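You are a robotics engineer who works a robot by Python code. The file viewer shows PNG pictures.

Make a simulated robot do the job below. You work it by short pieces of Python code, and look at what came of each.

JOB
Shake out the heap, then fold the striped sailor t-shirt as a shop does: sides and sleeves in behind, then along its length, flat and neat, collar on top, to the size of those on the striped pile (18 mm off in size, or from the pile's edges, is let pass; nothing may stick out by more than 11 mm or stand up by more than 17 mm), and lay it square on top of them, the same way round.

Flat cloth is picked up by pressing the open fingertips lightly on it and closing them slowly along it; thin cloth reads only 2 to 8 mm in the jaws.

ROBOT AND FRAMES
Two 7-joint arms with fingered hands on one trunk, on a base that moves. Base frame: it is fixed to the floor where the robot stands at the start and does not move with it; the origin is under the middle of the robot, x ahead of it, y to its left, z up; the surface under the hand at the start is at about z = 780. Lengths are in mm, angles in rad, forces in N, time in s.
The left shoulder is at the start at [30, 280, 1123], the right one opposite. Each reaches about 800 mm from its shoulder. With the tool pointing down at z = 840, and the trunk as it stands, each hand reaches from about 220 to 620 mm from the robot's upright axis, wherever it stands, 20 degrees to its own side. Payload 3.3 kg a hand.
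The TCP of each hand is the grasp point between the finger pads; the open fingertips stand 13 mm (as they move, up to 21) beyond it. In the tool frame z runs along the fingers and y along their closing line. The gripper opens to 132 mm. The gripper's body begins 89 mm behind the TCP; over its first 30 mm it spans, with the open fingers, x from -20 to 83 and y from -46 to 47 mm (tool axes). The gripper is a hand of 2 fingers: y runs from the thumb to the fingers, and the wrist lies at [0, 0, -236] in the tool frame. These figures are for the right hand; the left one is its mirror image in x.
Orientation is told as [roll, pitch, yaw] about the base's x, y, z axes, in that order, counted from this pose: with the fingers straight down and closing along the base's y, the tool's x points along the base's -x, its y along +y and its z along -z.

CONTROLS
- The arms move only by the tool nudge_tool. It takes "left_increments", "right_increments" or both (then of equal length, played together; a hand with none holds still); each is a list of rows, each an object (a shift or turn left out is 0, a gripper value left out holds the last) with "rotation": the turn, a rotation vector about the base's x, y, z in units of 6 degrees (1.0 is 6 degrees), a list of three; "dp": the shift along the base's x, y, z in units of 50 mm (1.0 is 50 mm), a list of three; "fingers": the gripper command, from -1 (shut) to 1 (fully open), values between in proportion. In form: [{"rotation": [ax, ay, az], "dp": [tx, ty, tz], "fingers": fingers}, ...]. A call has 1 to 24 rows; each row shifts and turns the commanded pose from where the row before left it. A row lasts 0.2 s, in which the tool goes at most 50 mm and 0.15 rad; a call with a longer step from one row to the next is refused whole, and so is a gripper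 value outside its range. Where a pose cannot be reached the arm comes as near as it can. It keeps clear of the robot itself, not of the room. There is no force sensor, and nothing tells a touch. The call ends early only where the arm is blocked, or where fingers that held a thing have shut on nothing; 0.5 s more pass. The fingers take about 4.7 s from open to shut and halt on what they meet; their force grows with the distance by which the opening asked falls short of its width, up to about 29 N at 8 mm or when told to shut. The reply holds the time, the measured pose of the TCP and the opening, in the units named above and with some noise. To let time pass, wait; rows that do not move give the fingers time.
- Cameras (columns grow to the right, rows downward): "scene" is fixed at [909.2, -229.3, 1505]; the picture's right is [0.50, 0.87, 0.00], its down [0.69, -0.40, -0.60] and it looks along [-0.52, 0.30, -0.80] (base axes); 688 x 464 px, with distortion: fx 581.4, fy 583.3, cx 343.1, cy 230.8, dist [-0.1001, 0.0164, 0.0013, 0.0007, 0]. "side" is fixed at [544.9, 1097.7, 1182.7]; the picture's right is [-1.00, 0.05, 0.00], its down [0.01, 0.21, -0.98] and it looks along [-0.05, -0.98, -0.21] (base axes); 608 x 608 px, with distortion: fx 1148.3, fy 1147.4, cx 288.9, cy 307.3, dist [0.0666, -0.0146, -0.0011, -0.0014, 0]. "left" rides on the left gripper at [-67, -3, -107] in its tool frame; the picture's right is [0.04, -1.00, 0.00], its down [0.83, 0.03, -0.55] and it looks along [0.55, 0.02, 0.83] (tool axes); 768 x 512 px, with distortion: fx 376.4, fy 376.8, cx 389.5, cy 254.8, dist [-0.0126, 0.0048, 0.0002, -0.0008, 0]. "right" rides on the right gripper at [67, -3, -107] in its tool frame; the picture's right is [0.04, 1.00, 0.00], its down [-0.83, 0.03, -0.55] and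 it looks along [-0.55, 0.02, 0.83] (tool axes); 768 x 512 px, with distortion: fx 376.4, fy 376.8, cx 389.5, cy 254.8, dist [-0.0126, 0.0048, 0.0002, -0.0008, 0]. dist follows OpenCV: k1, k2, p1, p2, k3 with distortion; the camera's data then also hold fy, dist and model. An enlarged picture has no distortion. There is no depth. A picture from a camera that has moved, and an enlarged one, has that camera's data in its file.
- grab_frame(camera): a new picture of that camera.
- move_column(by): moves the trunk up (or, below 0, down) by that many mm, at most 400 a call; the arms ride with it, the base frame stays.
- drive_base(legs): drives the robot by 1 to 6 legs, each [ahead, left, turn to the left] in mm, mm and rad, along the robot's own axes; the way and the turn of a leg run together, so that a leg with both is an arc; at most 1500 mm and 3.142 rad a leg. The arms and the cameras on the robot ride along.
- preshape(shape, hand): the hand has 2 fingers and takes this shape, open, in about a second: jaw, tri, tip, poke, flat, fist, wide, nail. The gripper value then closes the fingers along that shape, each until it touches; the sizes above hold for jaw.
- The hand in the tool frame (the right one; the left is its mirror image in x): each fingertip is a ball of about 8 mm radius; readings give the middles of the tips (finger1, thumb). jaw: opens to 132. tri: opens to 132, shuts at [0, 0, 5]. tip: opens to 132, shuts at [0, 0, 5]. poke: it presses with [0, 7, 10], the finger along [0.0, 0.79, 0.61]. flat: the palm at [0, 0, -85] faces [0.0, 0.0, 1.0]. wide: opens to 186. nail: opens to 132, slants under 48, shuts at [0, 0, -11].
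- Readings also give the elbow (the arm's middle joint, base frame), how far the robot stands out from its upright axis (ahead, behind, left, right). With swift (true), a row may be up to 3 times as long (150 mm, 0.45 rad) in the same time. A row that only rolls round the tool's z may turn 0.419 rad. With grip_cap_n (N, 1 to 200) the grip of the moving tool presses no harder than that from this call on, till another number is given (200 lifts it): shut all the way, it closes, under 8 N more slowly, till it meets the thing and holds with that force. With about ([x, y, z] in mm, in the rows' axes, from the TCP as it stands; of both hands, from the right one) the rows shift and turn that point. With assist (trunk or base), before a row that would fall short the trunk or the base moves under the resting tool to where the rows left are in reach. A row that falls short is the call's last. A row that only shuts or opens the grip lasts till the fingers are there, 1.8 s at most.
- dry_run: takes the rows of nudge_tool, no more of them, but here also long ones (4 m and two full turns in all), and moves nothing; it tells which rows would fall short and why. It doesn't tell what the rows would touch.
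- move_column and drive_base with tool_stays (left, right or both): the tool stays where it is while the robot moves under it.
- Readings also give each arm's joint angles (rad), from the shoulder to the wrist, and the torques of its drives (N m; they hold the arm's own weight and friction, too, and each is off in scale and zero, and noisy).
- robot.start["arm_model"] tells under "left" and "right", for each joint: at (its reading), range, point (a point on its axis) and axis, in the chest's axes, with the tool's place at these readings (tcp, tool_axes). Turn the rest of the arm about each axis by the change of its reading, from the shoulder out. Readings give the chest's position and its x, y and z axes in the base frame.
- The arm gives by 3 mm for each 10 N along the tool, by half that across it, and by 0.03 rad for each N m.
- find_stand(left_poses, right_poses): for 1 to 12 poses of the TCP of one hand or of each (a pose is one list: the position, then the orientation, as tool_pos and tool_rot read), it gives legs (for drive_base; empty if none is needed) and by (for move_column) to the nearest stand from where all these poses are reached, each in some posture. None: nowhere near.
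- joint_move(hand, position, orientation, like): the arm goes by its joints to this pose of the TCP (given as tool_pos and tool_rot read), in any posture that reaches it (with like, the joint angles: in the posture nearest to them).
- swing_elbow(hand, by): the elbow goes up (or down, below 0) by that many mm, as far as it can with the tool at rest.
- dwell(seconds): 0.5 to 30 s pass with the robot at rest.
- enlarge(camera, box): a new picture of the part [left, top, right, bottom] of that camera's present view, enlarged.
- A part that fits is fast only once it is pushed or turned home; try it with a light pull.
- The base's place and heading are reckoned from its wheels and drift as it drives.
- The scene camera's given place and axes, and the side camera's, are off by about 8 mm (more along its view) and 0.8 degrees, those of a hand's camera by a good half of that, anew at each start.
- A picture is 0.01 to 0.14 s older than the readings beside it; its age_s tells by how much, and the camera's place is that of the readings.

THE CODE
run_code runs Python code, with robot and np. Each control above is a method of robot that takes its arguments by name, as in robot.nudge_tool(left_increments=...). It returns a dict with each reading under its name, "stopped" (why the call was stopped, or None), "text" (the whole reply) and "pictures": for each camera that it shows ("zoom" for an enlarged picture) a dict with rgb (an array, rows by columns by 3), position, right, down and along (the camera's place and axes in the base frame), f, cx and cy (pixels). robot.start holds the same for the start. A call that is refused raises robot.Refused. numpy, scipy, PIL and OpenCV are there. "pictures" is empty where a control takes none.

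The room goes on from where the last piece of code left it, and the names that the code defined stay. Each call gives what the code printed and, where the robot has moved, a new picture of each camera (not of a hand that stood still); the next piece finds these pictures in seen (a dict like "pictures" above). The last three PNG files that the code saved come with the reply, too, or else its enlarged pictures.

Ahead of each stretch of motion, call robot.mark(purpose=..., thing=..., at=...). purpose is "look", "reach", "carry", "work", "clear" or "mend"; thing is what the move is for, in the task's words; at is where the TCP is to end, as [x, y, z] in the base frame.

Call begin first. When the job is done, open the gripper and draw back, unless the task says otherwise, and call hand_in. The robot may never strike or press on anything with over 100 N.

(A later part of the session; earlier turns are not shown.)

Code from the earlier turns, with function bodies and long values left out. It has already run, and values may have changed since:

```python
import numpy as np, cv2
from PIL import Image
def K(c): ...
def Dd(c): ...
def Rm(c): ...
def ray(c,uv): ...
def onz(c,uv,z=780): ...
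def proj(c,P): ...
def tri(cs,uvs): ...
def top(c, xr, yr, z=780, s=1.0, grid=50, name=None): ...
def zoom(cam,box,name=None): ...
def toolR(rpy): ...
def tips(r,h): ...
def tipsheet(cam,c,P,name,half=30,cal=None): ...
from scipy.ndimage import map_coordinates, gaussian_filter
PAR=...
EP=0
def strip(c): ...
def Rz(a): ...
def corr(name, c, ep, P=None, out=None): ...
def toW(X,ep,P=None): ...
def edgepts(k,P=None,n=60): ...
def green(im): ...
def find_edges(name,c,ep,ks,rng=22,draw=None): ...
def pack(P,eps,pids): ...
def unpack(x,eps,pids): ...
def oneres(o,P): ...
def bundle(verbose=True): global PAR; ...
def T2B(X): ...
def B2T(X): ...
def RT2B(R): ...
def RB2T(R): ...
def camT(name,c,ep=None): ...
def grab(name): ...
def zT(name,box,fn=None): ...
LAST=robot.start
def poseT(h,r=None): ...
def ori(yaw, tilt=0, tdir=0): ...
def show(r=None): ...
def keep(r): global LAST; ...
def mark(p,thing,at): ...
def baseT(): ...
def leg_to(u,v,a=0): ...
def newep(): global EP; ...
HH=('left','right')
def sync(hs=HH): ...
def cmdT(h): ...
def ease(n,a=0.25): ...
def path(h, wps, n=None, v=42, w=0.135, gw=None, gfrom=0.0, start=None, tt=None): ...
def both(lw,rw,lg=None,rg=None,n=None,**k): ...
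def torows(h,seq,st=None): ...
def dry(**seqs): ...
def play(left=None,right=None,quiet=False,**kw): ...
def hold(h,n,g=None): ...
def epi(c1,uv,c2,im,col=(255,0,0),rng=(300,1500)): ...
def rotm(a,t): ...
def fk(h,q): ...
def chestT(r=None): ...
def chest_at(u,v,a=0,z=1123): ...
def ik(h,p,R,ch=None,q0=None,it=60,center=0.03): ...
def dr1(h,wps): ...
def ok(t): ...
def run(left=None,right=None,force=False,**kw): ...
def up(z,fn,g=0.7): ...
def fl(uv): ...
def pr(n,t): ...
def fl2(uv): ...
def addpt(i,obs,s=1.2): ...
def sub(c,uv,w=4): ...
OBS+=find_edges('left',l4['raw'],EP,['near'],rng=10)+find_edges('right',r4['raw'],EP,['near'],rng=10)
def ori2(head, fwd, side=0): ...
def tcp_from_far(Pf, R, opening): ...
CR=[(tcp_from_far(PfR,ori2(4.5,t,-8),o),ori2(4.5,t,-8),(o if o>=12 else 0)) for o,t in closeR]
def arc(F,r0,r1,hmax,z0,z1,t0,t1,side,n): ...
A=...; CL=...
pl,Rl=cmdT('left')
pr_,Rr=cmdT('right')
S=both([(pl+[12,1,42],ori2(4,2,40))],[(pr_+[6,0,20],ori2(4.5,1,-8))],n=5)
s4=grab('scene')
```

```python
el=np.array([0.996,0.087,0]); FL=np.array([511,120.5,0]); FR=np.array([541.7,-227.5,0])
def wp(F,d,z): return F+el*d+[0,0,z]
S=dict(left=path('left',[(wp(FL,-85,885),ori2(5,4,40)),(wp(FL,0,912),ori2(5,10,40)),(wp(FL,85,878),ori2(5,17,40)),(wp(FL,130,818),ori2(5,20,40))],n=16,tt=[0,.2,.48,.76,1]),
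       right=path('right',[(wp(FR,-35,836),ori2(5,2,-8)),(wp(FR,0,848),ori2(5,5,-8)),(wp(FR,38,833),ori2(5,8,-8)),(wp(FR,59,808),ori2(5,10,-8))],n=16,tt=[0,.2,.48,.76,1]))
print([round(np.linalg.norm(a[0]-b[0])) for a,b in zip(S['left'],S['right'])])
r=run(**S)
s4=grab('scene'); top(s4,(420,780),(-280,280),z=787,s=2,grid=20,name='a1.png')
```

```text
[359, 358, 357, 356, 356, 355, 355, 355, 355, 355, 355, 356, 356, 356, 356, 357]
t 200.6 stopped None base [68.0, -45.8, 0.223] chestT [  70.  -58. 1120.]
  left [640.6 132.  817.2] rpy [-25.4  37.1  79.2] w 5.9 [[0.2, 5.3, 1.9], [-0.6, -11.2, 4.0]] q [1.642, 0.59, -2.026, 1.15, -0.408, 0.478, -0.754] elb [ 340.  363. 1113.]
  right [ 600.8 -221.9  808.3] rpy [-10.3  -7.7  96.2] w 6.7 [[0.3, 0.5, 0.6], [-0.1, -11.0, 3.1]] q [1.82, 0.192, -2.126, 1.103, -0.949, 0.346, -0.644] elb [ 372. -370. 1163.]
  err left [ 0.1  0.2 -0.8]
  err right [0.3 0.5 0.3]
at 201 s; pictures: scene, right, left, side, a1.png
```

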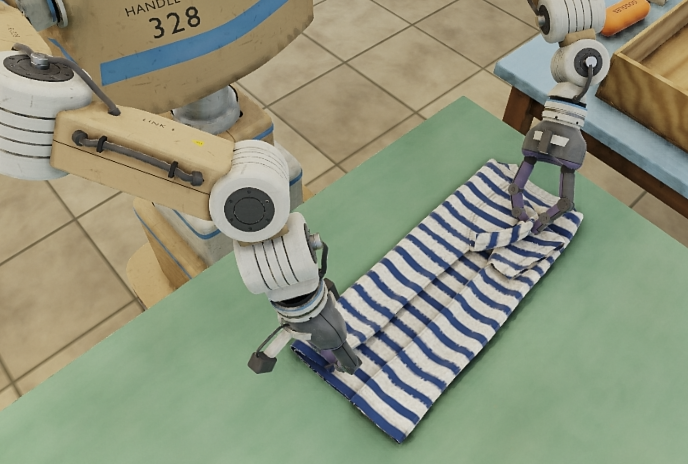

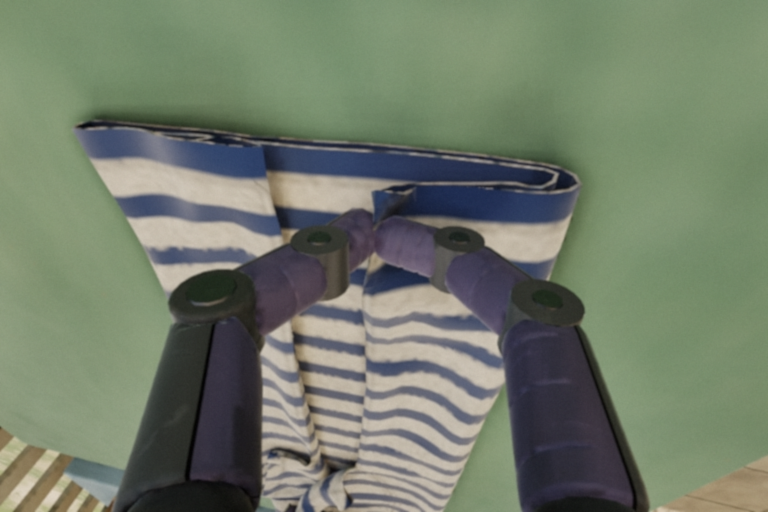

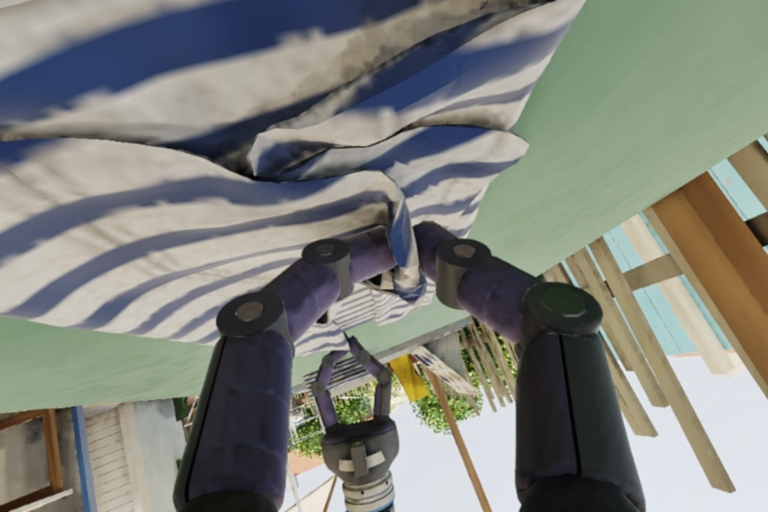

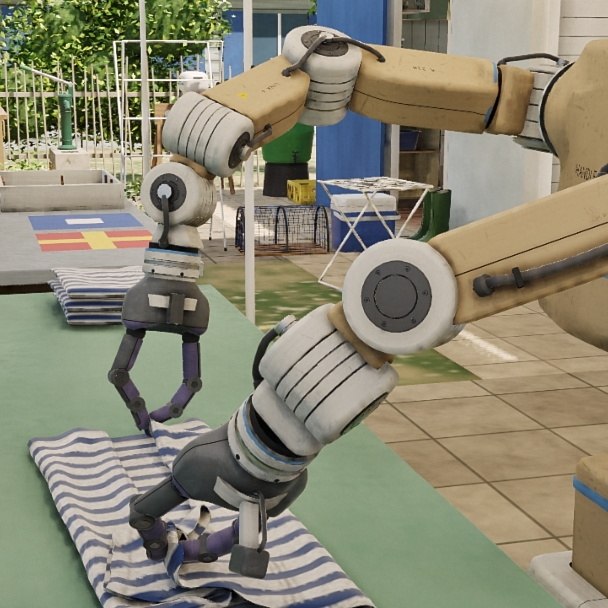

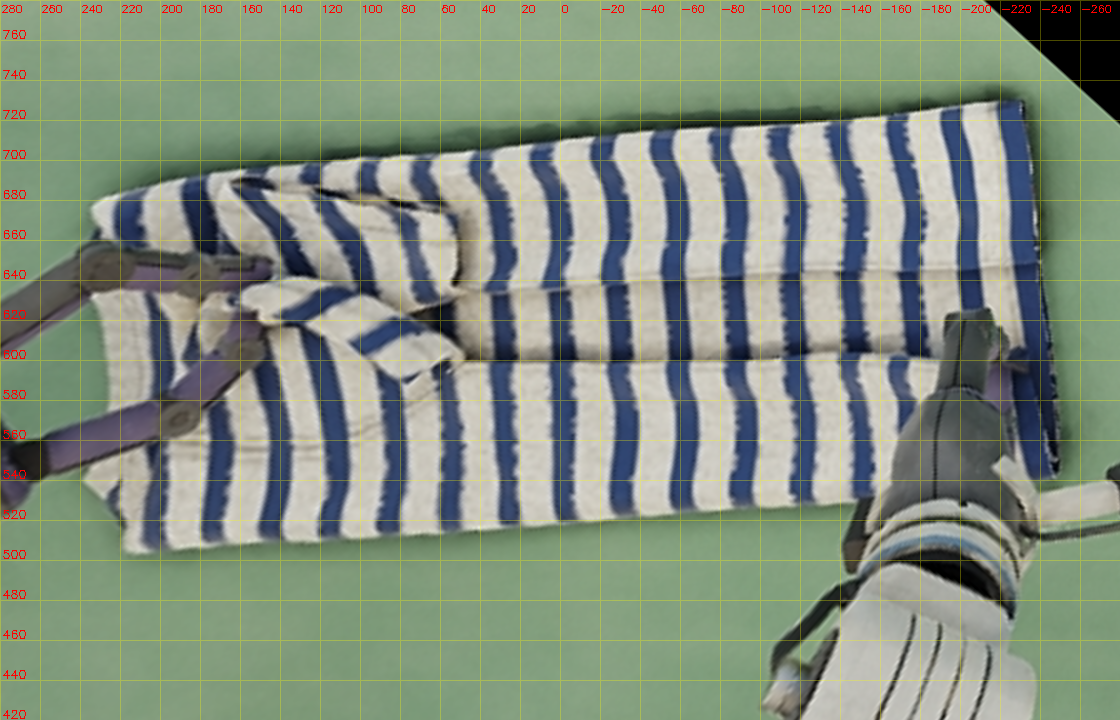

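```python
mark('clear','near side and sleeve of the t-shirt',[660,134,860])
pl,Rl=cmdT('left');pr_,Rr=cmdT('right')
S=dict(left=[(pl+el*(3*i)+[0,0,1.2*i],Rl,36) for i in range(1,8)],right=[(pr_+el*(1.5*i)+[0,0,1.0*i],Rr,26) for i in range(1,8)])
r=run(**S)
a=zT('scene',(420,150,600,290),'a1.png'); c=zT('side',(80,470,300,608),'a2.png')
```

```text
t 202.8 stopped None base [68.0, -45.8, 0.223] chestT [  70.  -58. 1120.]
  left [661.9 133.7 825.7] rpy [-25.4  37.1  79.2] w 37.7 [[-0.1, 26.6, 5.1], [0.6, -27.0, 3.6]] q [1.642, 0.515, -2.037, 0.99, -0.419, 0.578, -0.761] elb [ 350.  343. 1113.]
  right [ 610.6 -220.7  815.3] rpy [-10.3  -7.7  96.3] w 25.2 [[-0.1, 20.8, 5.5], [-0.2, -22.1, 4.9]] q [1.824, 0.155, -2.145, 1.021, -0.955, 0.4, -0.672] elb [ 374. -360. 1164.]
  err left [ 0.5  0.  -0.7]
  err right [-0.3  0.7  0.3]
at 203 s; pictures: scene, right, left, side, a1.png, a2.png
```

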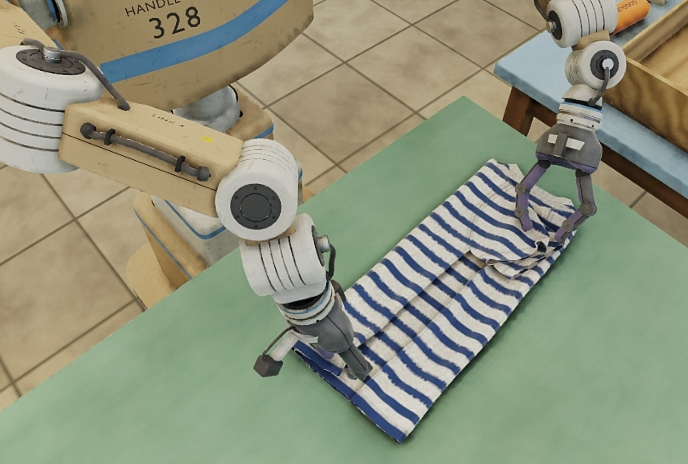

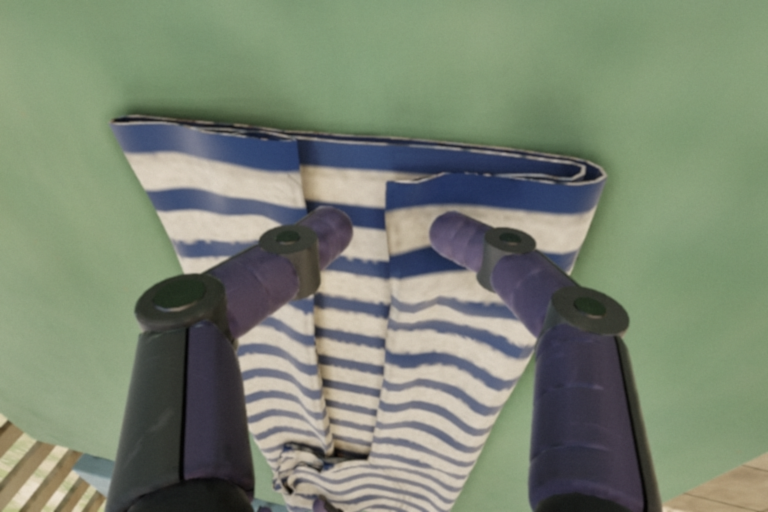

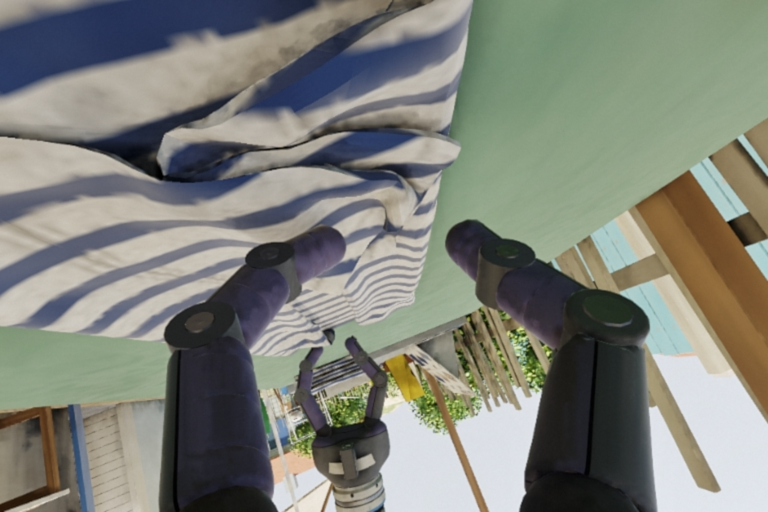

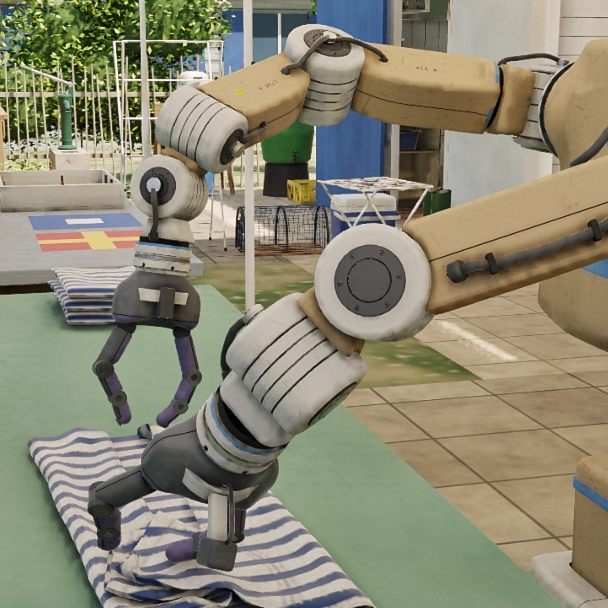

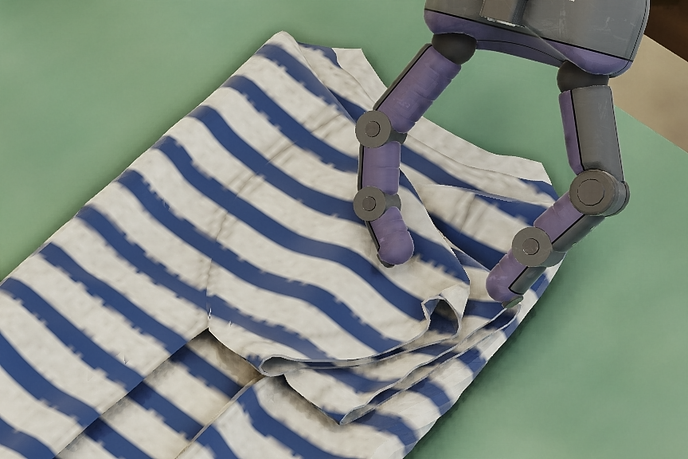

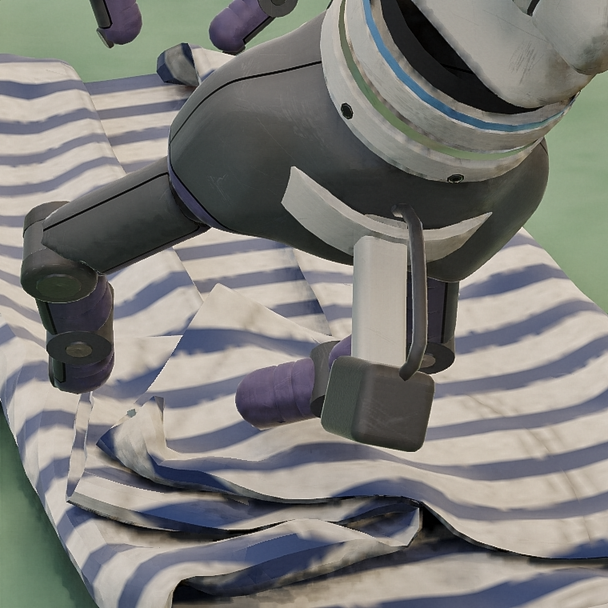

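```python
pl,Rl=cmdT('left');pr_,Rr=cmdT('right')
Rlook=ori(-15,38,-85)
S=both([(pl+[-15,5,50],None),((570,130,960),ori(92,12,0))],[(pr_+[-10,-5,55],None),((520,-480,1010),ori(45,20,-60)),((420,-850,1040),Rlook)],v=42)
print(len(S['left']),dry(**S)[:400])
mark('look','striped pile',[420,-850,1040])
r=run(**S)
```

```text
23 right hand would fall short: row 15, 16, 17, 18, 19, 20, 21, 22 (row 15: joint 3, 5 at its end (1 is at the shoulder); short by 14.0 mm and 0.035 rad; another posture of the arm reaches the last pose; with assist the robot looks for a place from which the rows are in reach)
left fingertips at the last pose, as now bent (base frame): [[503.0, 246.0, 949.0], [553.0, 260.0, 961.0]]
right fingertips a
NOT RUN: right hand would fall short: row 15, 16, 17, 18, 19, 20, 21, 22 (row 15: joint 3, 5 at its end (1 is at the shoulder); short by 14.0 mm and 0.035 rad; another posture of the arm reaches the last pose; with assist the robot looks for a place from which the rows are in reach)
left fingertips at the last pose, as now bent (base frame): [[503.0, 246.0, 949.0], [553.0, 260.0, 961.0]]
right fingertips at the last pose, as now bent (base frame): [[602.0, -722.0, 1023.0], [598.0, -756.0, 1049.0]]
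at 203 s; pictures: scene, side
```

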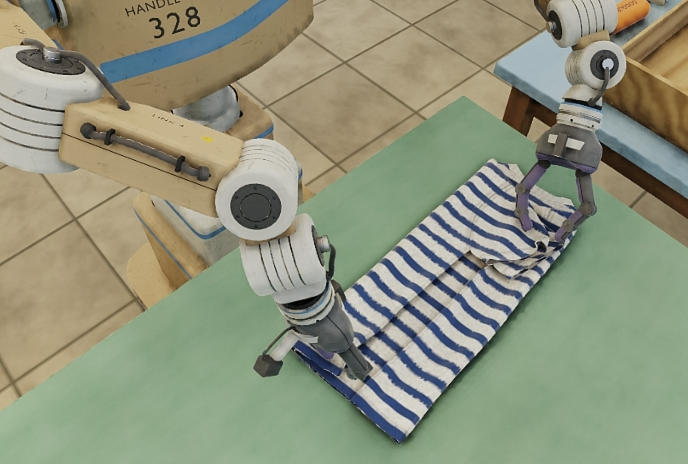

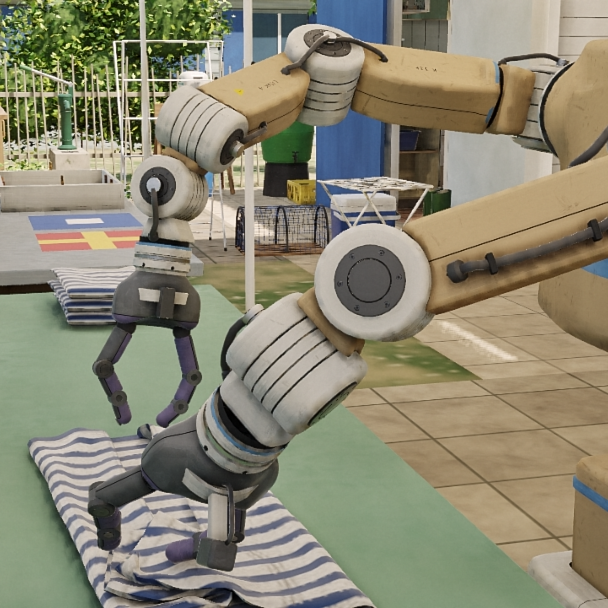

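```python
mark('clear','striped t-shirt',[570,130,950])
S=both([(pl+[-15,5,50],None),((565,135,950),ori(92,14,-10))],[(pr_+[-10,-5,55],None),((560,-265,940),ori(92,10,10))],v=30)
r=run(**S)
s4=grab('scene'); l4=grab('left'); r4=grab('right'); d4=grab('side')
top(s4,(460,760),(-280,280),z=787,s=2,grid=20,name='a1.png'); a=zT('scene',(430,140,600,290),'a2.png'); b=zT('left',(250,0,768,345),'a3.png')
```

```text
t 205.0 stopped None base [68.0, -45.8, 0.223] chestT [  70.  -59. 1119.]
  left [564.5 134.8 950.1] rpy [-13.7   3.1  91.6] w 37.7 [[-0.1, 26.6, 5.1], [0.6, -27.0, 3.6]] q [2.234, 0.29, -2.133, 1.475, -1.107, 0.41, -0.346] elb [ 326.  282. 1271.]
  right [ 559.8 -265.   940.3] rpy [-9.8 -1.4 92.3] w 25.2 [[-0.1, 20.8, 5.5], [-0.2, -22.1, 4.9]] q [2.176, 0.295, -2.089, 1.391, -1.208, 0.44, -0.518] elb [ 335. -400. 1258.]
  err left [-0.5 -0.2  0.1]
  err right [-0.2 -0.   0.3]
at 205 s; pictures: scene, right, left, side, a1.png, a2.png, a3.png
```

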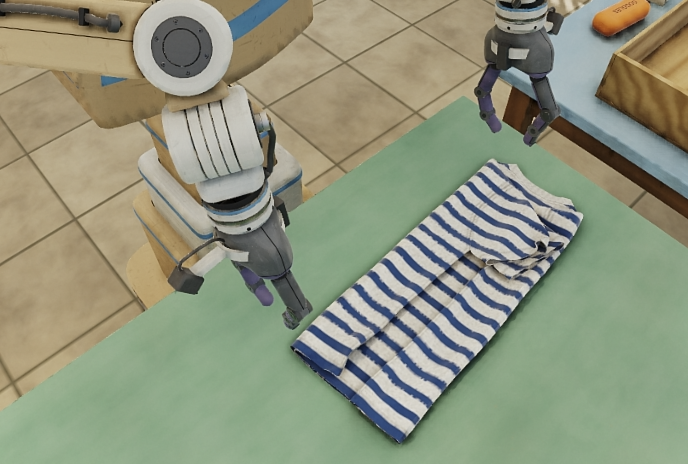

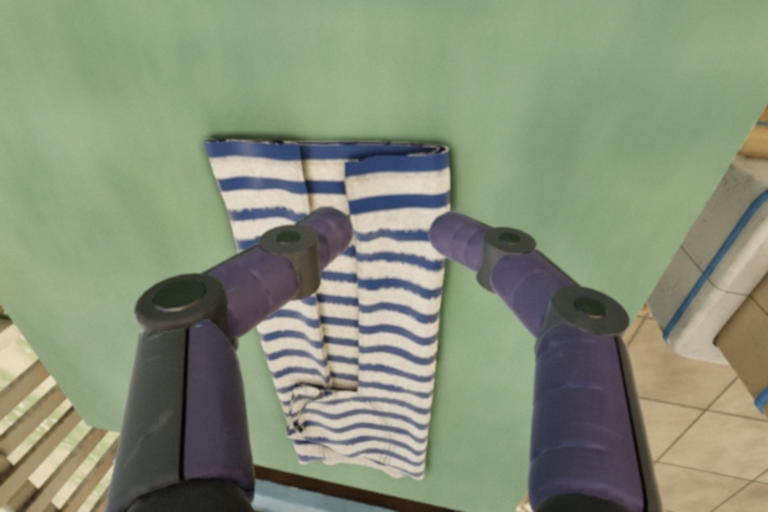

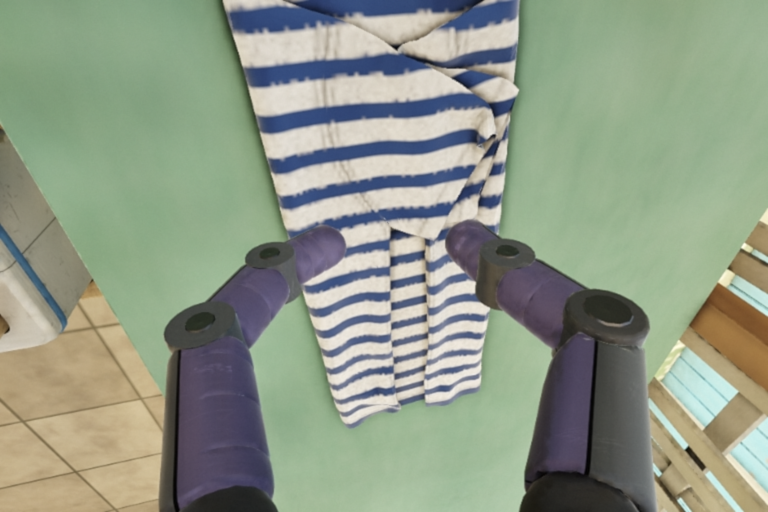

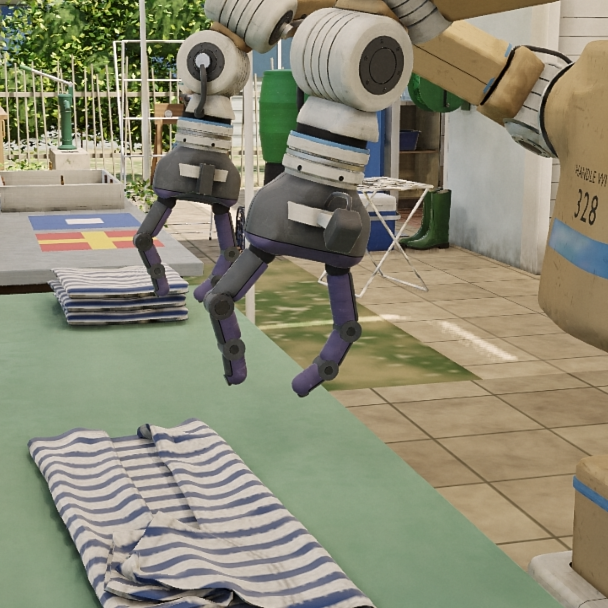

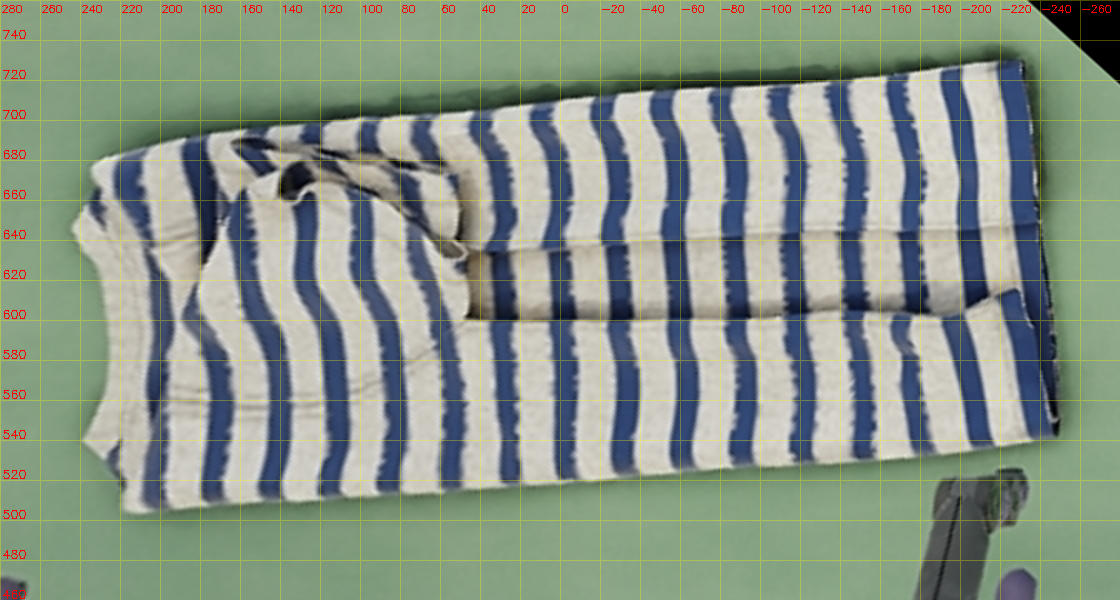

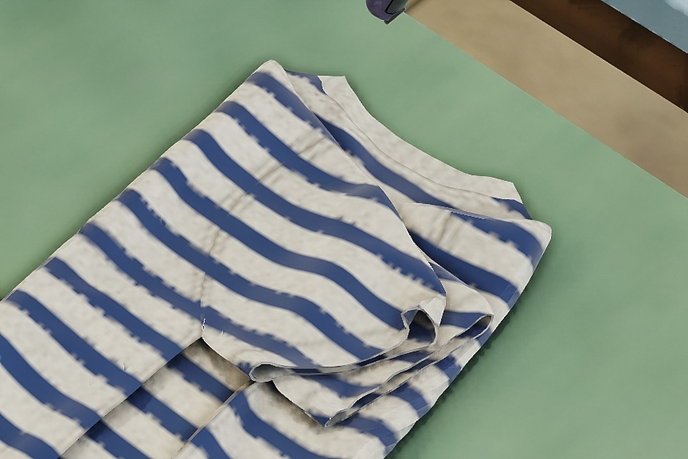

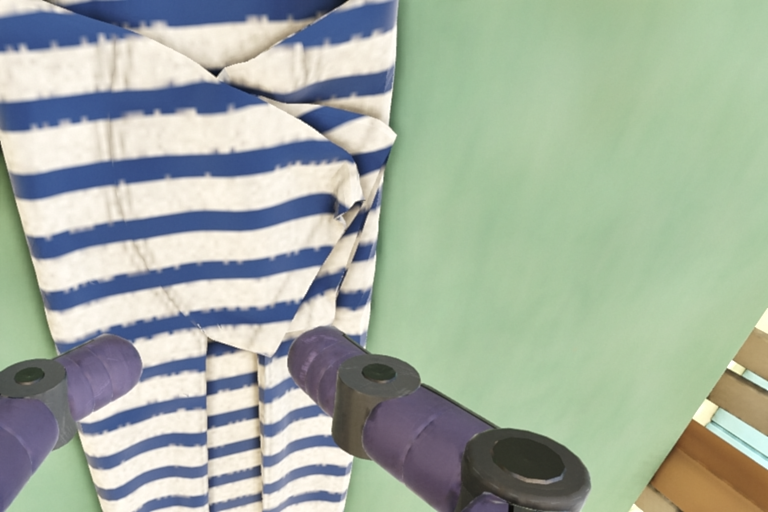

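```python
from scipy.ndimage import uniform_filter, median_filter
import matplotlib; matplotlib.use('Agg'); import matplotlib.pyplot as plt
def heights(cs,xr,yr,zs,s=1.0,win=9):
    sc=[]
    for z in zs:
        I=[];V=[]
        for c_ in cs:
            im=top(c_,xr,yr,z=z,s=s,grid=0).astype(float); g=im[...,0]/(im[...,2]+20)+im[...,0]/300; V.append(im.sum(-1)>0)
            g=g-uniform_filter(g,31); g/=np.sqrt(uniform_filter(g*g,31))+1e-3; I.append(g)
        cst=0;n=0
        for i in range(len(cs)):
            for j in range(i):
                m=V[i]&V[j]; cst=cst+np.minimum(uniform_filter((I[i]-I[j])**2,win),1.0)*m+(~m)*0.7
        sc.append(gaussian_filter(cst,3))
    return median_filter(np.array(zs)[np.argmin(sc,0)],7)
def showh(Hm,xr,yr,fn,lo,hi):
    plt.figure(figsize=(11,6)); plt.imshow(Hm,extent=[yr[1],yr[0],xr[0],xr[1]],vmin=lo,vmax=hi,cmap='turbo'); plt.colorbar(); plt.tight_layout(); plt.savefig(fn,dpi=90); plt.close()
sZ=zT('scene',(270,140,610,460)); dZ=zT('side',(0,400,400,608))
Hm=heights([sZ,l4,r4,dZ],(480,750),(-270,270),np.arange(778,822,1.5)); showh(Hm,(480,750),(-270,270),'a1.png',778,820)
c=zT('side',(80,480,280,608),'a2.png')
```

```text
Traceback (most recent call last):
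  File "code89", line 3, in <module>
    import matplotlib; matplotlib.use('Agg'); import matplotlib.pyplot as plt
    ^^^^^^^^^^^^^^^^^
ModuleNotFoundError: No module named 'matplotlib'
at 205 s; pictures: none, as the robot has not moved
```

```python
from scipy.ndimage import uniform_filter, median_filter
def heights(cs,xr,yr,zs,s=1.0,win=9):
    sc=[]
    for z in zs:
        I=[];V=[]
        for c_ in cs:
            im=top(c_,xr,yr,z=z,s=s,grid=0).astype(float); g=im[...,0]/(im[...,2]+20)+im[...,0]/300; V.append(im.sum(-1)>0)
            g=g-uniform_filter(g,31); g/=np.sqrt(np.abs(uniform_filter(g*g,31)))+1e-3; I.append(g)
        cst=0
        for i in range(len(cs)):
            for j in range(i):
                m=V[i]&V[j]; cst=cst+np.minimum(uniform_filter((I[i]-I[j])**2,win),1.0)*m+(~m)*0.7
        sc.append(gaussian_filter(cst,3))
    return median_filter(np.array(zs)[np.argmin(sc,0)],7)
def showh(Hm,xr,yr,fn,lo,hi,k=2,step=25):
    im=cv2.applyColorMap(np.clip((Hm-lo)/(hi-lo)*255,0,255).astype(np.uint8),cv2.COLORMAP_TURBO)[...,::-1]; im=np.ascontiguousarray(cv2.resize(im,None,fx=k,fy=k,interpolation=0))
    for i in range(step//2,Hm.shape[0],step):
        for j in range(step//2,Hm.shape[1],step): cv2.putText(im,'%d'%(Hm[i,j]-780),(j*k-8,i*k+4),0,0.4,(0,0,0),1)
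    Image.fromarray(im).save(fn)
sZ=zT('scene',(270,140,610,460)); dZ=zT('side',(0,400,400,608))
Hm=heights([sZ,l4,r4,dZ],(480,750),(-270,270),np.arange(778,822,1.5)); showh(Hm,(480,750),(-270,270),'a1.png',778,820)
c=zT('side',(80,480,280,608),'a2.png')
```

```text
at 205 s; pictures: a1.png, a2.png
```

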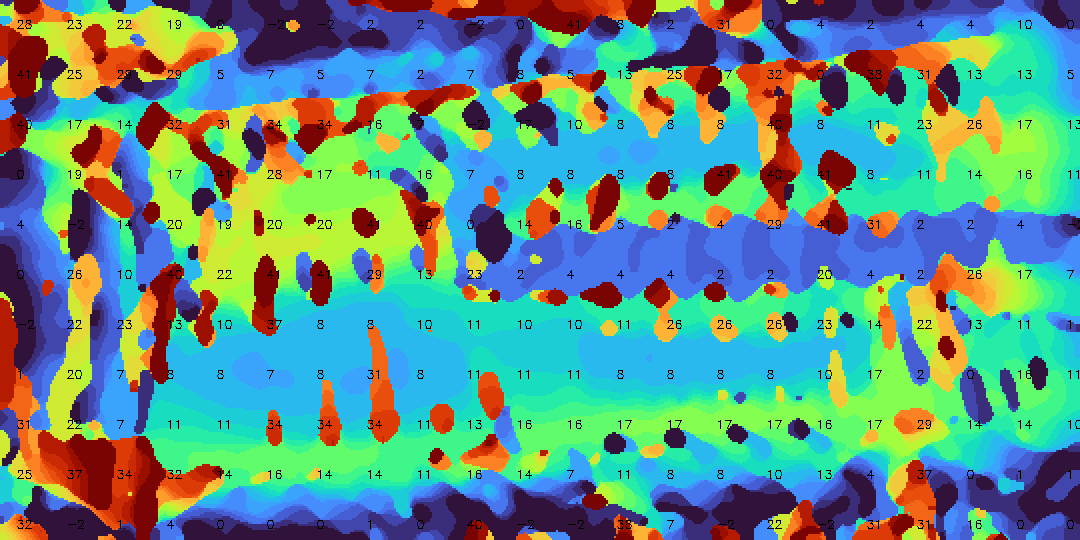

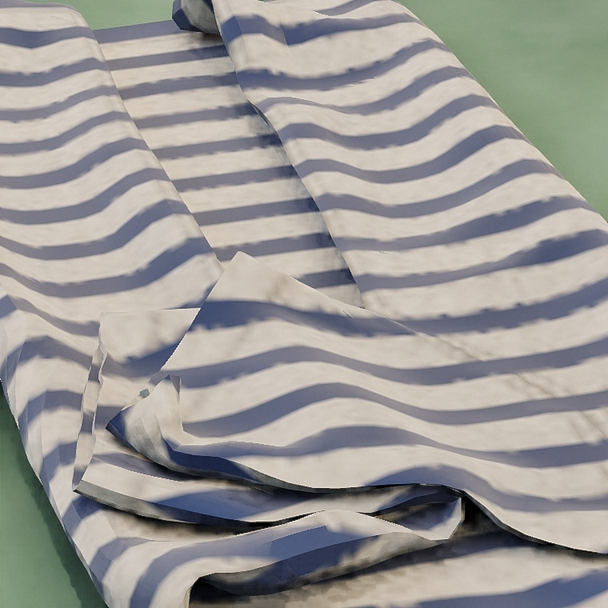

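```python
ax=np.array([-0.087,0.996,0]); el=np.array([0.996,0.087,0])
def ori3(cl,lean,dip=0):
    # cl: heading of the line finger1->thumb (deg); lean: turn about that line, >0 = fingers point to the right of it; dip>0: finger1 lower
    return ori2(cl,dip,lean)
b=baseT(); print(b)
def test(stand,L,Rr_,pre=None):
    d=np.array([b[0]-stand[0],b[1]-stand[1],0])
    Ls=[(p+d,R,None) for p,R in L]; Rs=[(p+d,R,None) for p,R in Rr_]
    t=robot.dry_run(left_increments=torows('left',Ls)[0],right_increments=torows('right',Rs)[0])['text']
    return ' | '.join(l[:230] for l in t.split('\n') if 'fingertips' not in l)
gN=np.array([570,-236,795.]); gF=np.array([700,-225,795.])
for stand in [(135,-215),(135,-235),(150,-195)]:
  for lean,dl,dr in [(40,30,30),(45,35,35),(35,25,25)]:
    RL=ori3(95-dl,lean,6); RR=ori3(95+dr,lean,6)
    print(stand,lean,dl,test(stand,[(gN+[0,40,110],ori3(30,lean*0.7)),(gN+[0,0,50],RL),(gN,RL)],[(gF+[-20,-60,110],ori3(70,lean*0.3)),(gF+[0,0,50],RR),(gF,RR)]))
print(ori3(65,40,6)[:,2],ori3(125,40,6)[:,2],ori3(65,40,6)[:,0])
```

```text
[ 5.59400273e+01 -5.84321817e+01 -2.30295068e-03]
(135, -215) 40 30 right hand would fall short: row 1 (row 1: the arm would meet the robot's body; short by 23.0 mm and 0.192 rad; another posture of the arm reaches the last pose; with assist the robot looks for a place from which the rows are in r
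(135, -215) 45 35 right hand would fall short: row 1 (row 1: the arm would meet the robot's body; short by 21.0 mm and 0.175 rad; another posture of the arm reaches the last pose; with assist the robot looks for a place from which the rows are in r
(135, -215) 35 25 right hand would fall short: row 1, 2 (row 1: the arm would meet the robot's body; short by 25.0 mm and 0.209 rad; another posture of the arm reaches the last pose; with assist the robot looks for a place from which the rows are i
(135, -235) 40 30 right hand would fall short: row 1, 2 (row 1: the arm would meet the robot's body; short by 40.0 mm and 0.297 rad; another posture of the arm reaches the last pose; with assist the robot looks for a place from which the rows are i
(135, -235) 45 35 right hand would fall short: row 1, 2 (row 1: the arm would meet the robot's body; short by 38.0 mm and 0.279 rad; another posture of the arm reaches the last pose; with assist the robot looks for a place from which the rows are i
(135, -235) 35 25 right hand would fall short: row 1, 2 (row 1: the arm would meet the robot's body; short by 41.0 mm and 0.314 rad; another posture of the arm reaches the last pose; with assist the robot looks for a place from which the rows are i
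(150, -195) 40 30 every row is in reach
(150, -195) 45 35 every row is in reach
(150, -195) 35 25 every row is in reach
[ 0.61640392 -0.19908259 -0.76184797] [ 0.48061254  0.43428016 -0.76184797] [ 0.66587649 -0.38463883  0.63926635]
at 205 s; pictures: scene, side
```

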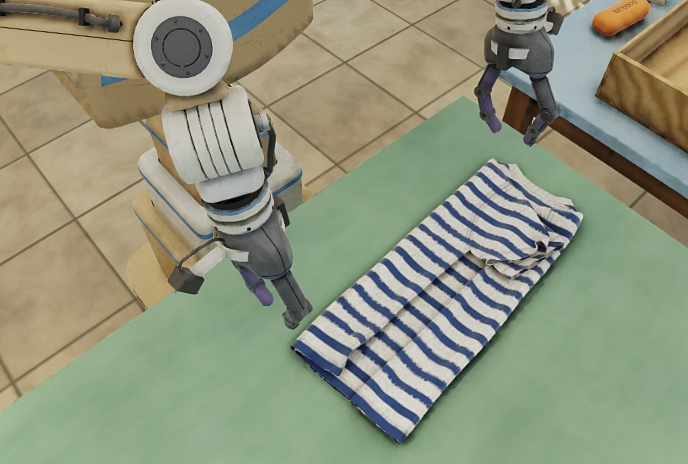

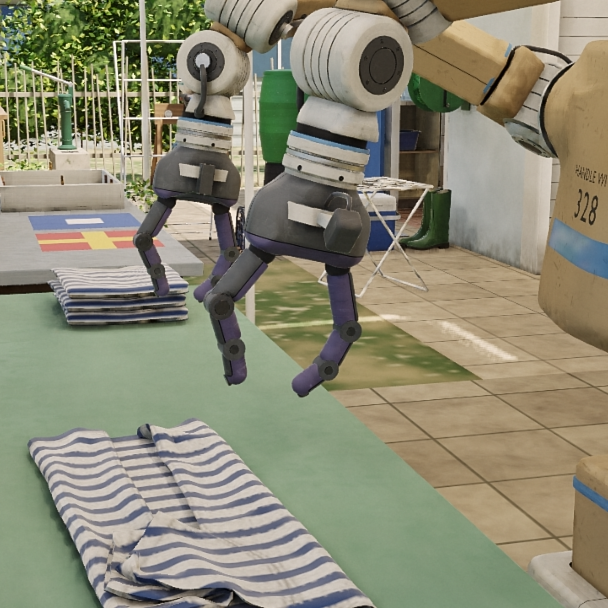

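```python
def P(x,y,z): return np.array([x,y,z],float)
st=(0,0)
L0=ori3(65,40,6);R0_=ori3(125,40,6)
preL=[(P(425,90,920),ori3(30,25)),(P(420,-40,850),L0)];preR=[(P(530,-170,920),ori3(75,15)),(P(550,-30,850),R0_)]
print('lift',test(st,preL+[(P(420,-41,795),L0),(P(416,5,870),ori3(70,38)),(P(412,60,925),ori3(80,35))],preR+[(P(550,-30,795),R0_),(P(546,16,870),ori3(138,45)),(P(542,71,925),ori3(148,52))]))
print('lay',test(st,preL+[(P(443,-70,925),ori3(55,42)),(P(438,-20,870),ori3(62,40)),(P(435,20,815),ori3(70,38))],preR+[(P(573,-59,925),ori3(120,40)),(P(568,-9,870),ori3(128,42)),(P(565,31,815),ori3(135,46))]))
for y in (-40,0,20):
    print('pick',y,test(st,preL+[(P(430,y,800),ori3(65,40,-8)),(P(425,y,940),ori3(65,35)),(P(420,y,1090),ori3(60,30))],preR+[(P(562,y+11,800),ori3(125,42,-8)),(P(557,y+11,940),ori3(125,42)),(P(552,y+11,1090),ori3(130,45))]))
```

```text
lift every row is in reach
lay every row is in reach
pick -40 every row is in reach
pick 0 every row is in reach
pick 20 every row is in reach
at 205 s; pictures: scene, side
```

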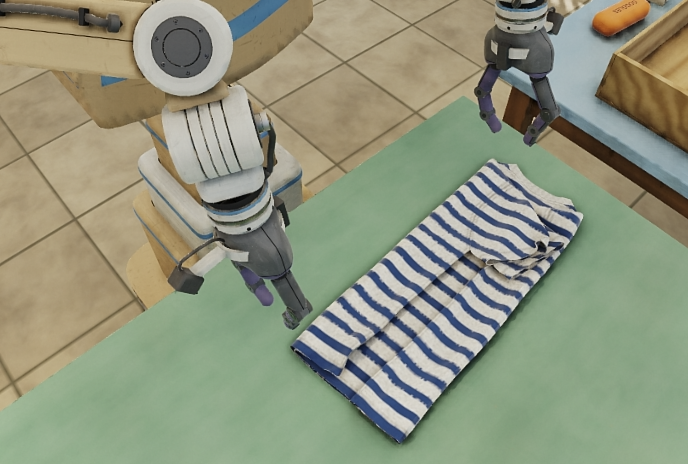

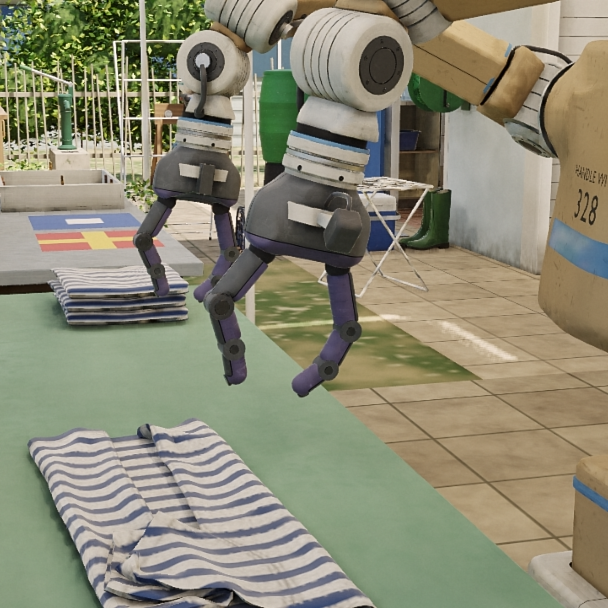

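```python
SC_STRIP=s4
mark('reach','hem corners of the t-shirt',[570,-236,795])
r=keep(robot.drive_base(legs=[leg_to(140,-205)])); newep(); sync()
r5=grab('right'); l5=grab('left')
L0=ori3(68,40,6);R0_=ori3(122,42,6)
S=both([((585,-130,915),ori3(38,28,3)),((568,-236,860),L0)],[((672,-350,915),ori3(70,24,3)),((700,-226,860),R0_)],lg=30,rg=30,v=36)
r=run(**S); print(baseT())
```

```text
t 211.9 stopped None base [180.0, -174.0, 0.233] chestT [ 154. -208. 1119.]
  left [ 568.3 -234.3  859.6] rpy [ -8.2  39.6 152.9] w 28.9 [[-0.3, 22.3, 5.1], [-0.6, -24.2, 4.8]] q [1.92, -0.234, -1.909, 1.798, -1.258, -0.499, 1.625] elb [ 436.  -20. 1191.]
  right [ 699.8 -225.2  859.6] rpy [  -8.3   41.8 -153.5] w 28.9 [[-0.2, 22.7, 6.2], [-0.8, -24.3, 4.9]] q [1.885, 0.176, -2.143, 1.522, -0.487, -0.202, -2.286] elb [ 455. -514. 1180.]
  err left [ 0.3  1.7 -0.4]
  err right [-0.2  0.8 -0.4]
[ 1.36469299e+02 -2.08413102e+02  7.69704932e-03]
at 212 s; pictures: scene, right, left, side
```

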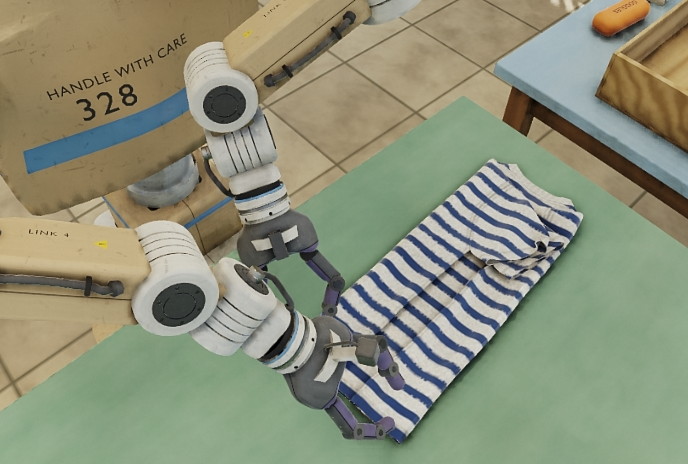

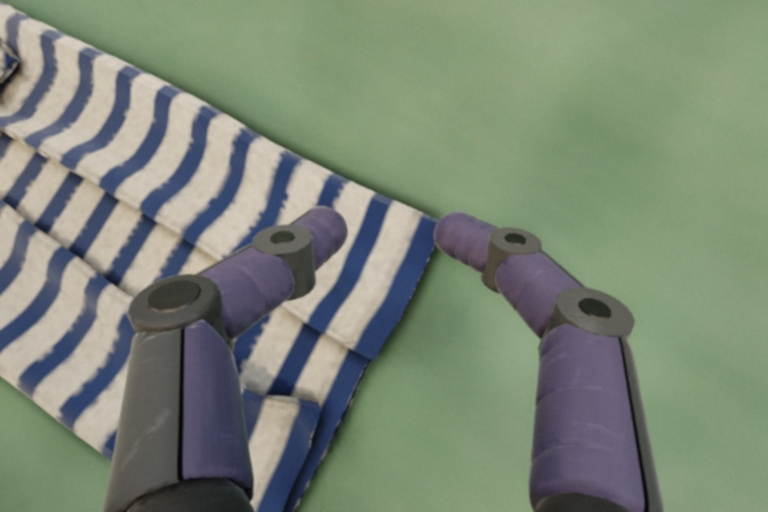

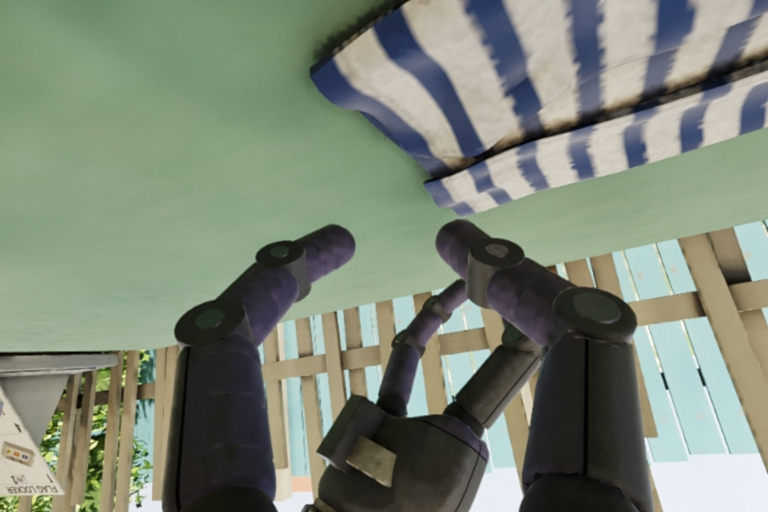

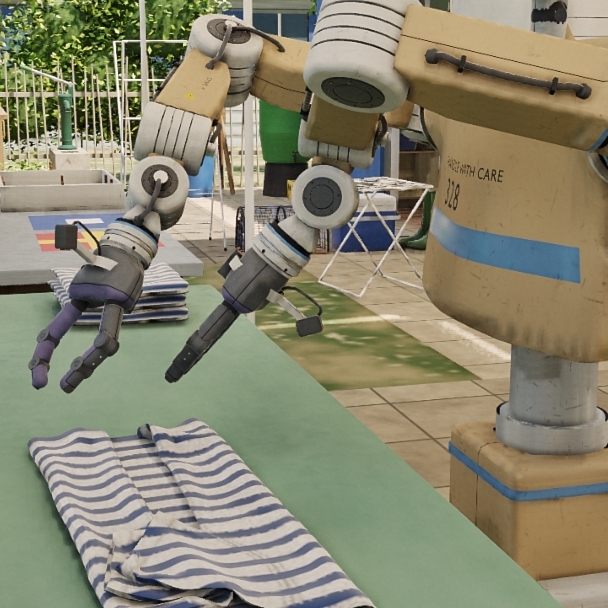

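```python
OBS+=find_edges('left',l5['raw'],EP,['near','far'],rng=10)+find_edges('right',r5['raw'],EP,['near','far','left'],rng=10)
bundle(False); print(PAR['ep'][EP])
TP=np.vstack([tips(LAST,'left'),tips(LAST,'right')])
zsS=tipsheet('scene',corr('scene',seen['scene'],EP,out=EP),TP,'a1.png',cal=lambda z:corr('scene',z,EP,out=EP))
r6=grab('right'); l6=grab('left')
A=top(r6,(500,760),(-290,-130),z=786,s=2.5,grid=20); B=top(camT('scene',SC_STRIP['raw']),(500,760),(-290,-130),z=786,s=2.5,grid=20); C=top(camT('right',r5['raw']),(500,760),(-290,-130),z=786,s=2.5,grid=20)
Image.fromarray(np.hstack([A,B,C])).save('a2.png')
```

```text
[-0.10608454  1.33981219 -0.00570631]
0 [ 606.3 -124.7  853.1] pred in tile [150.  150.8] origin 203 81
1 [613.1 -79.  858.2] pred in tile [150.6 150.7] origin 200 83
2 [751.2 -77.3 852.5] pred in tile [150.1 150.2] origin 195 84
3 [717.3 -45.2 858.1] pred in tile [150.6 150.4] origin 194 82
at 212 s; pictures: a1.png, a2.png
```

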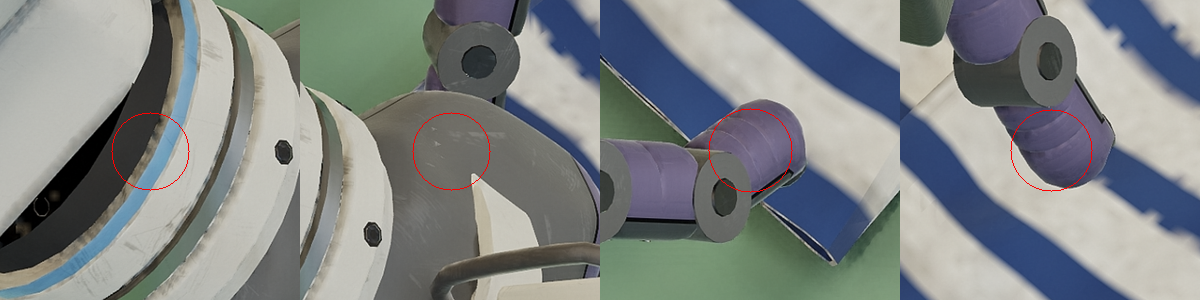

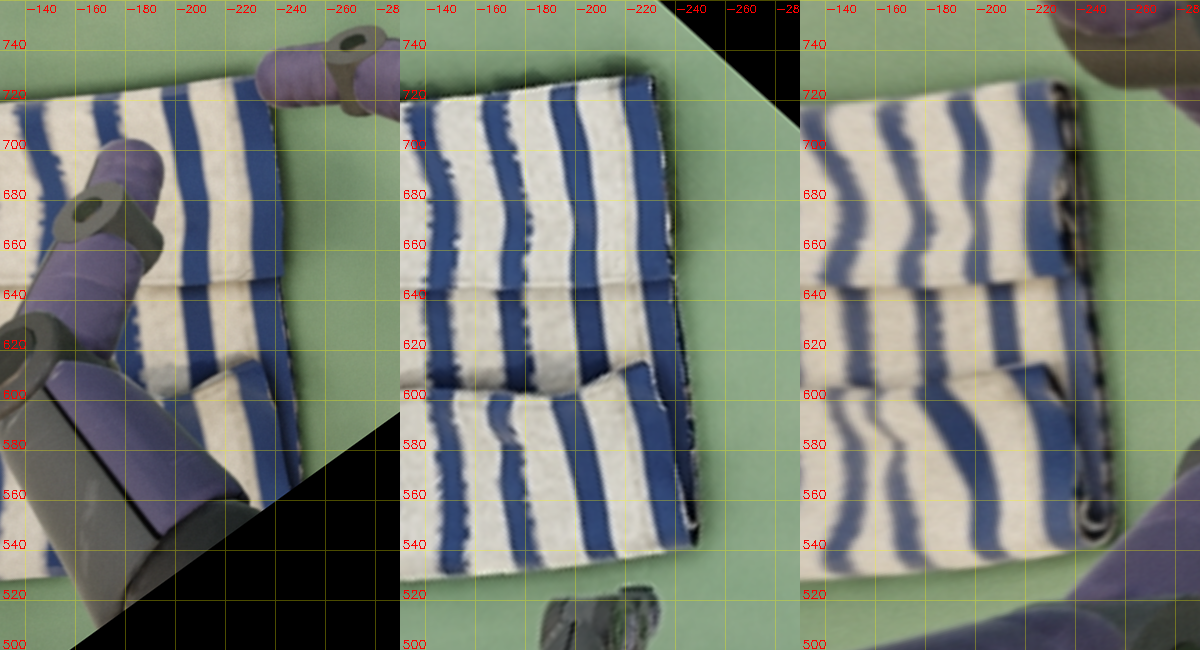

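```python
for i,uv in ((2,(162,140)),(3,(168,148))): OBS.append(dict(t='tip',cam='scene',c=strip(zsS[i]),ep=EP,X=TP[i],uv=np.array(uv)+zsS[i]['o'],s=1.0))
bundle(False); print(PAR['ep'][EP]); r6=grab('right')
print('hem edge',onz(r6,[(421,279),(372,362),(328,450),(298,508)],784).round(1))
def closing(Pin,cl,lean,sched):
    out=[]
    for o,dp in sched:
        R=ori3(cl,lean,dp); out.append((tcp_from_far(Pin,R,o),R,(o if o>=12 else 0)))
    return out
sched=[(30,6),(25,7),(19.5,8),(14,9.5),(8,10.5),(3,11),(0,11),(0,11)]
CL=closing(P(574,-218,792),66,40,sched); CR=closing(P(694,-208.5,792),122,42,sched)
A=both([(CL[0][0],CL[0][1])],[(CR[0][0],CR[0][1])],v=16)
print(dry(left=A['left']+CL,right=A['right']+CR)[:300])
```

```text
[-0.17157439  4.49248639 -0.00557327]
hem edge [[ 699.3 -238.   784. ]
 [ 649.3 -240.1  784. ]
 [ 600.7 -245.6  784. ]
 [ 569.6 -248.7  784. ]]
every row is in reach
left fingertips at the last pose, as now bent (base frame): [[603.0, -115.0, 786.0], [612.0, -70.0, 795.0]]
right fingertips at the last pose, as now bent (base frame): [[745.0, -69.0, 785.0], [712.0, -37.0, 795.0]]
at 212 s; pictures: scene, side
```

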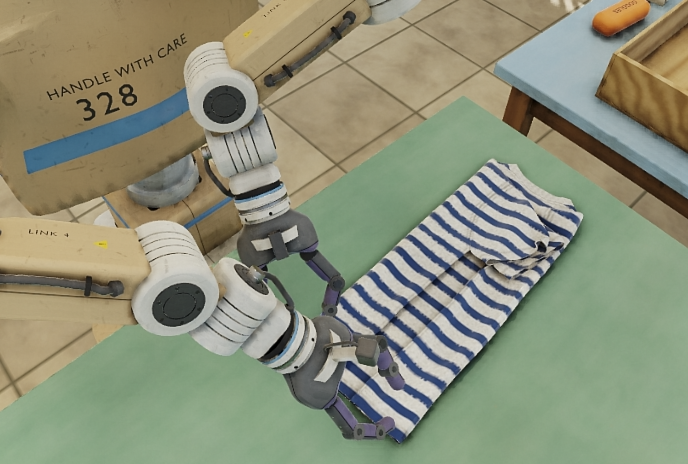

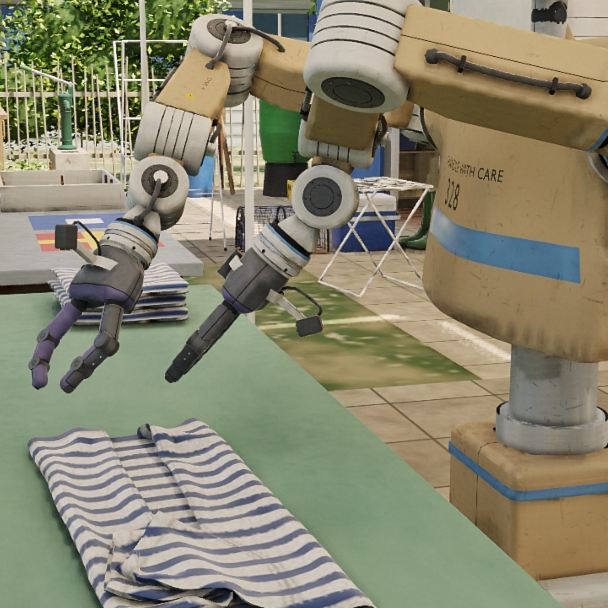

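```python
import inspect
show()
print(baseT())
print({k:(len(v) if hasattr(v,'__len__') else v) for k,v in A.items()})
print(len(CL),len(CR))
```

```text
t 211.9 stopped None base [180.0, -174.0, 0.233] chestT [ 154. -206. 1119.]
  left [ 568.2 -233.8  859.6] rpy [ -8.2  39.6 152.7] w 28.9 [[-0.3, 22.3, 5.1], [-0.6, -24.2, 4.8]] q [1.92, -0.234, -1.909, 1.798, -1.258, -0.499, 1.625] elb [ 437.  -19. 1191.]
  right [ 699.7 -225.2  859.6] rpy [  -8.3   41.8 -153.8] w 28.9 [[-0.2, 22.7, 6.2], [-0.8, -24.3, 4.9]] q [1.885, 0.176, -2.143, 1.522, -0.487, -0.202, -2.286] elb [ 454. -513. 1180.]
[ 1.36484044e+02 -2.05996384e+02  3.28959678e-03]
{'left': 6, 'right': 6}
8 8
at 212 s; pictures: none, as the robot has not moved
```

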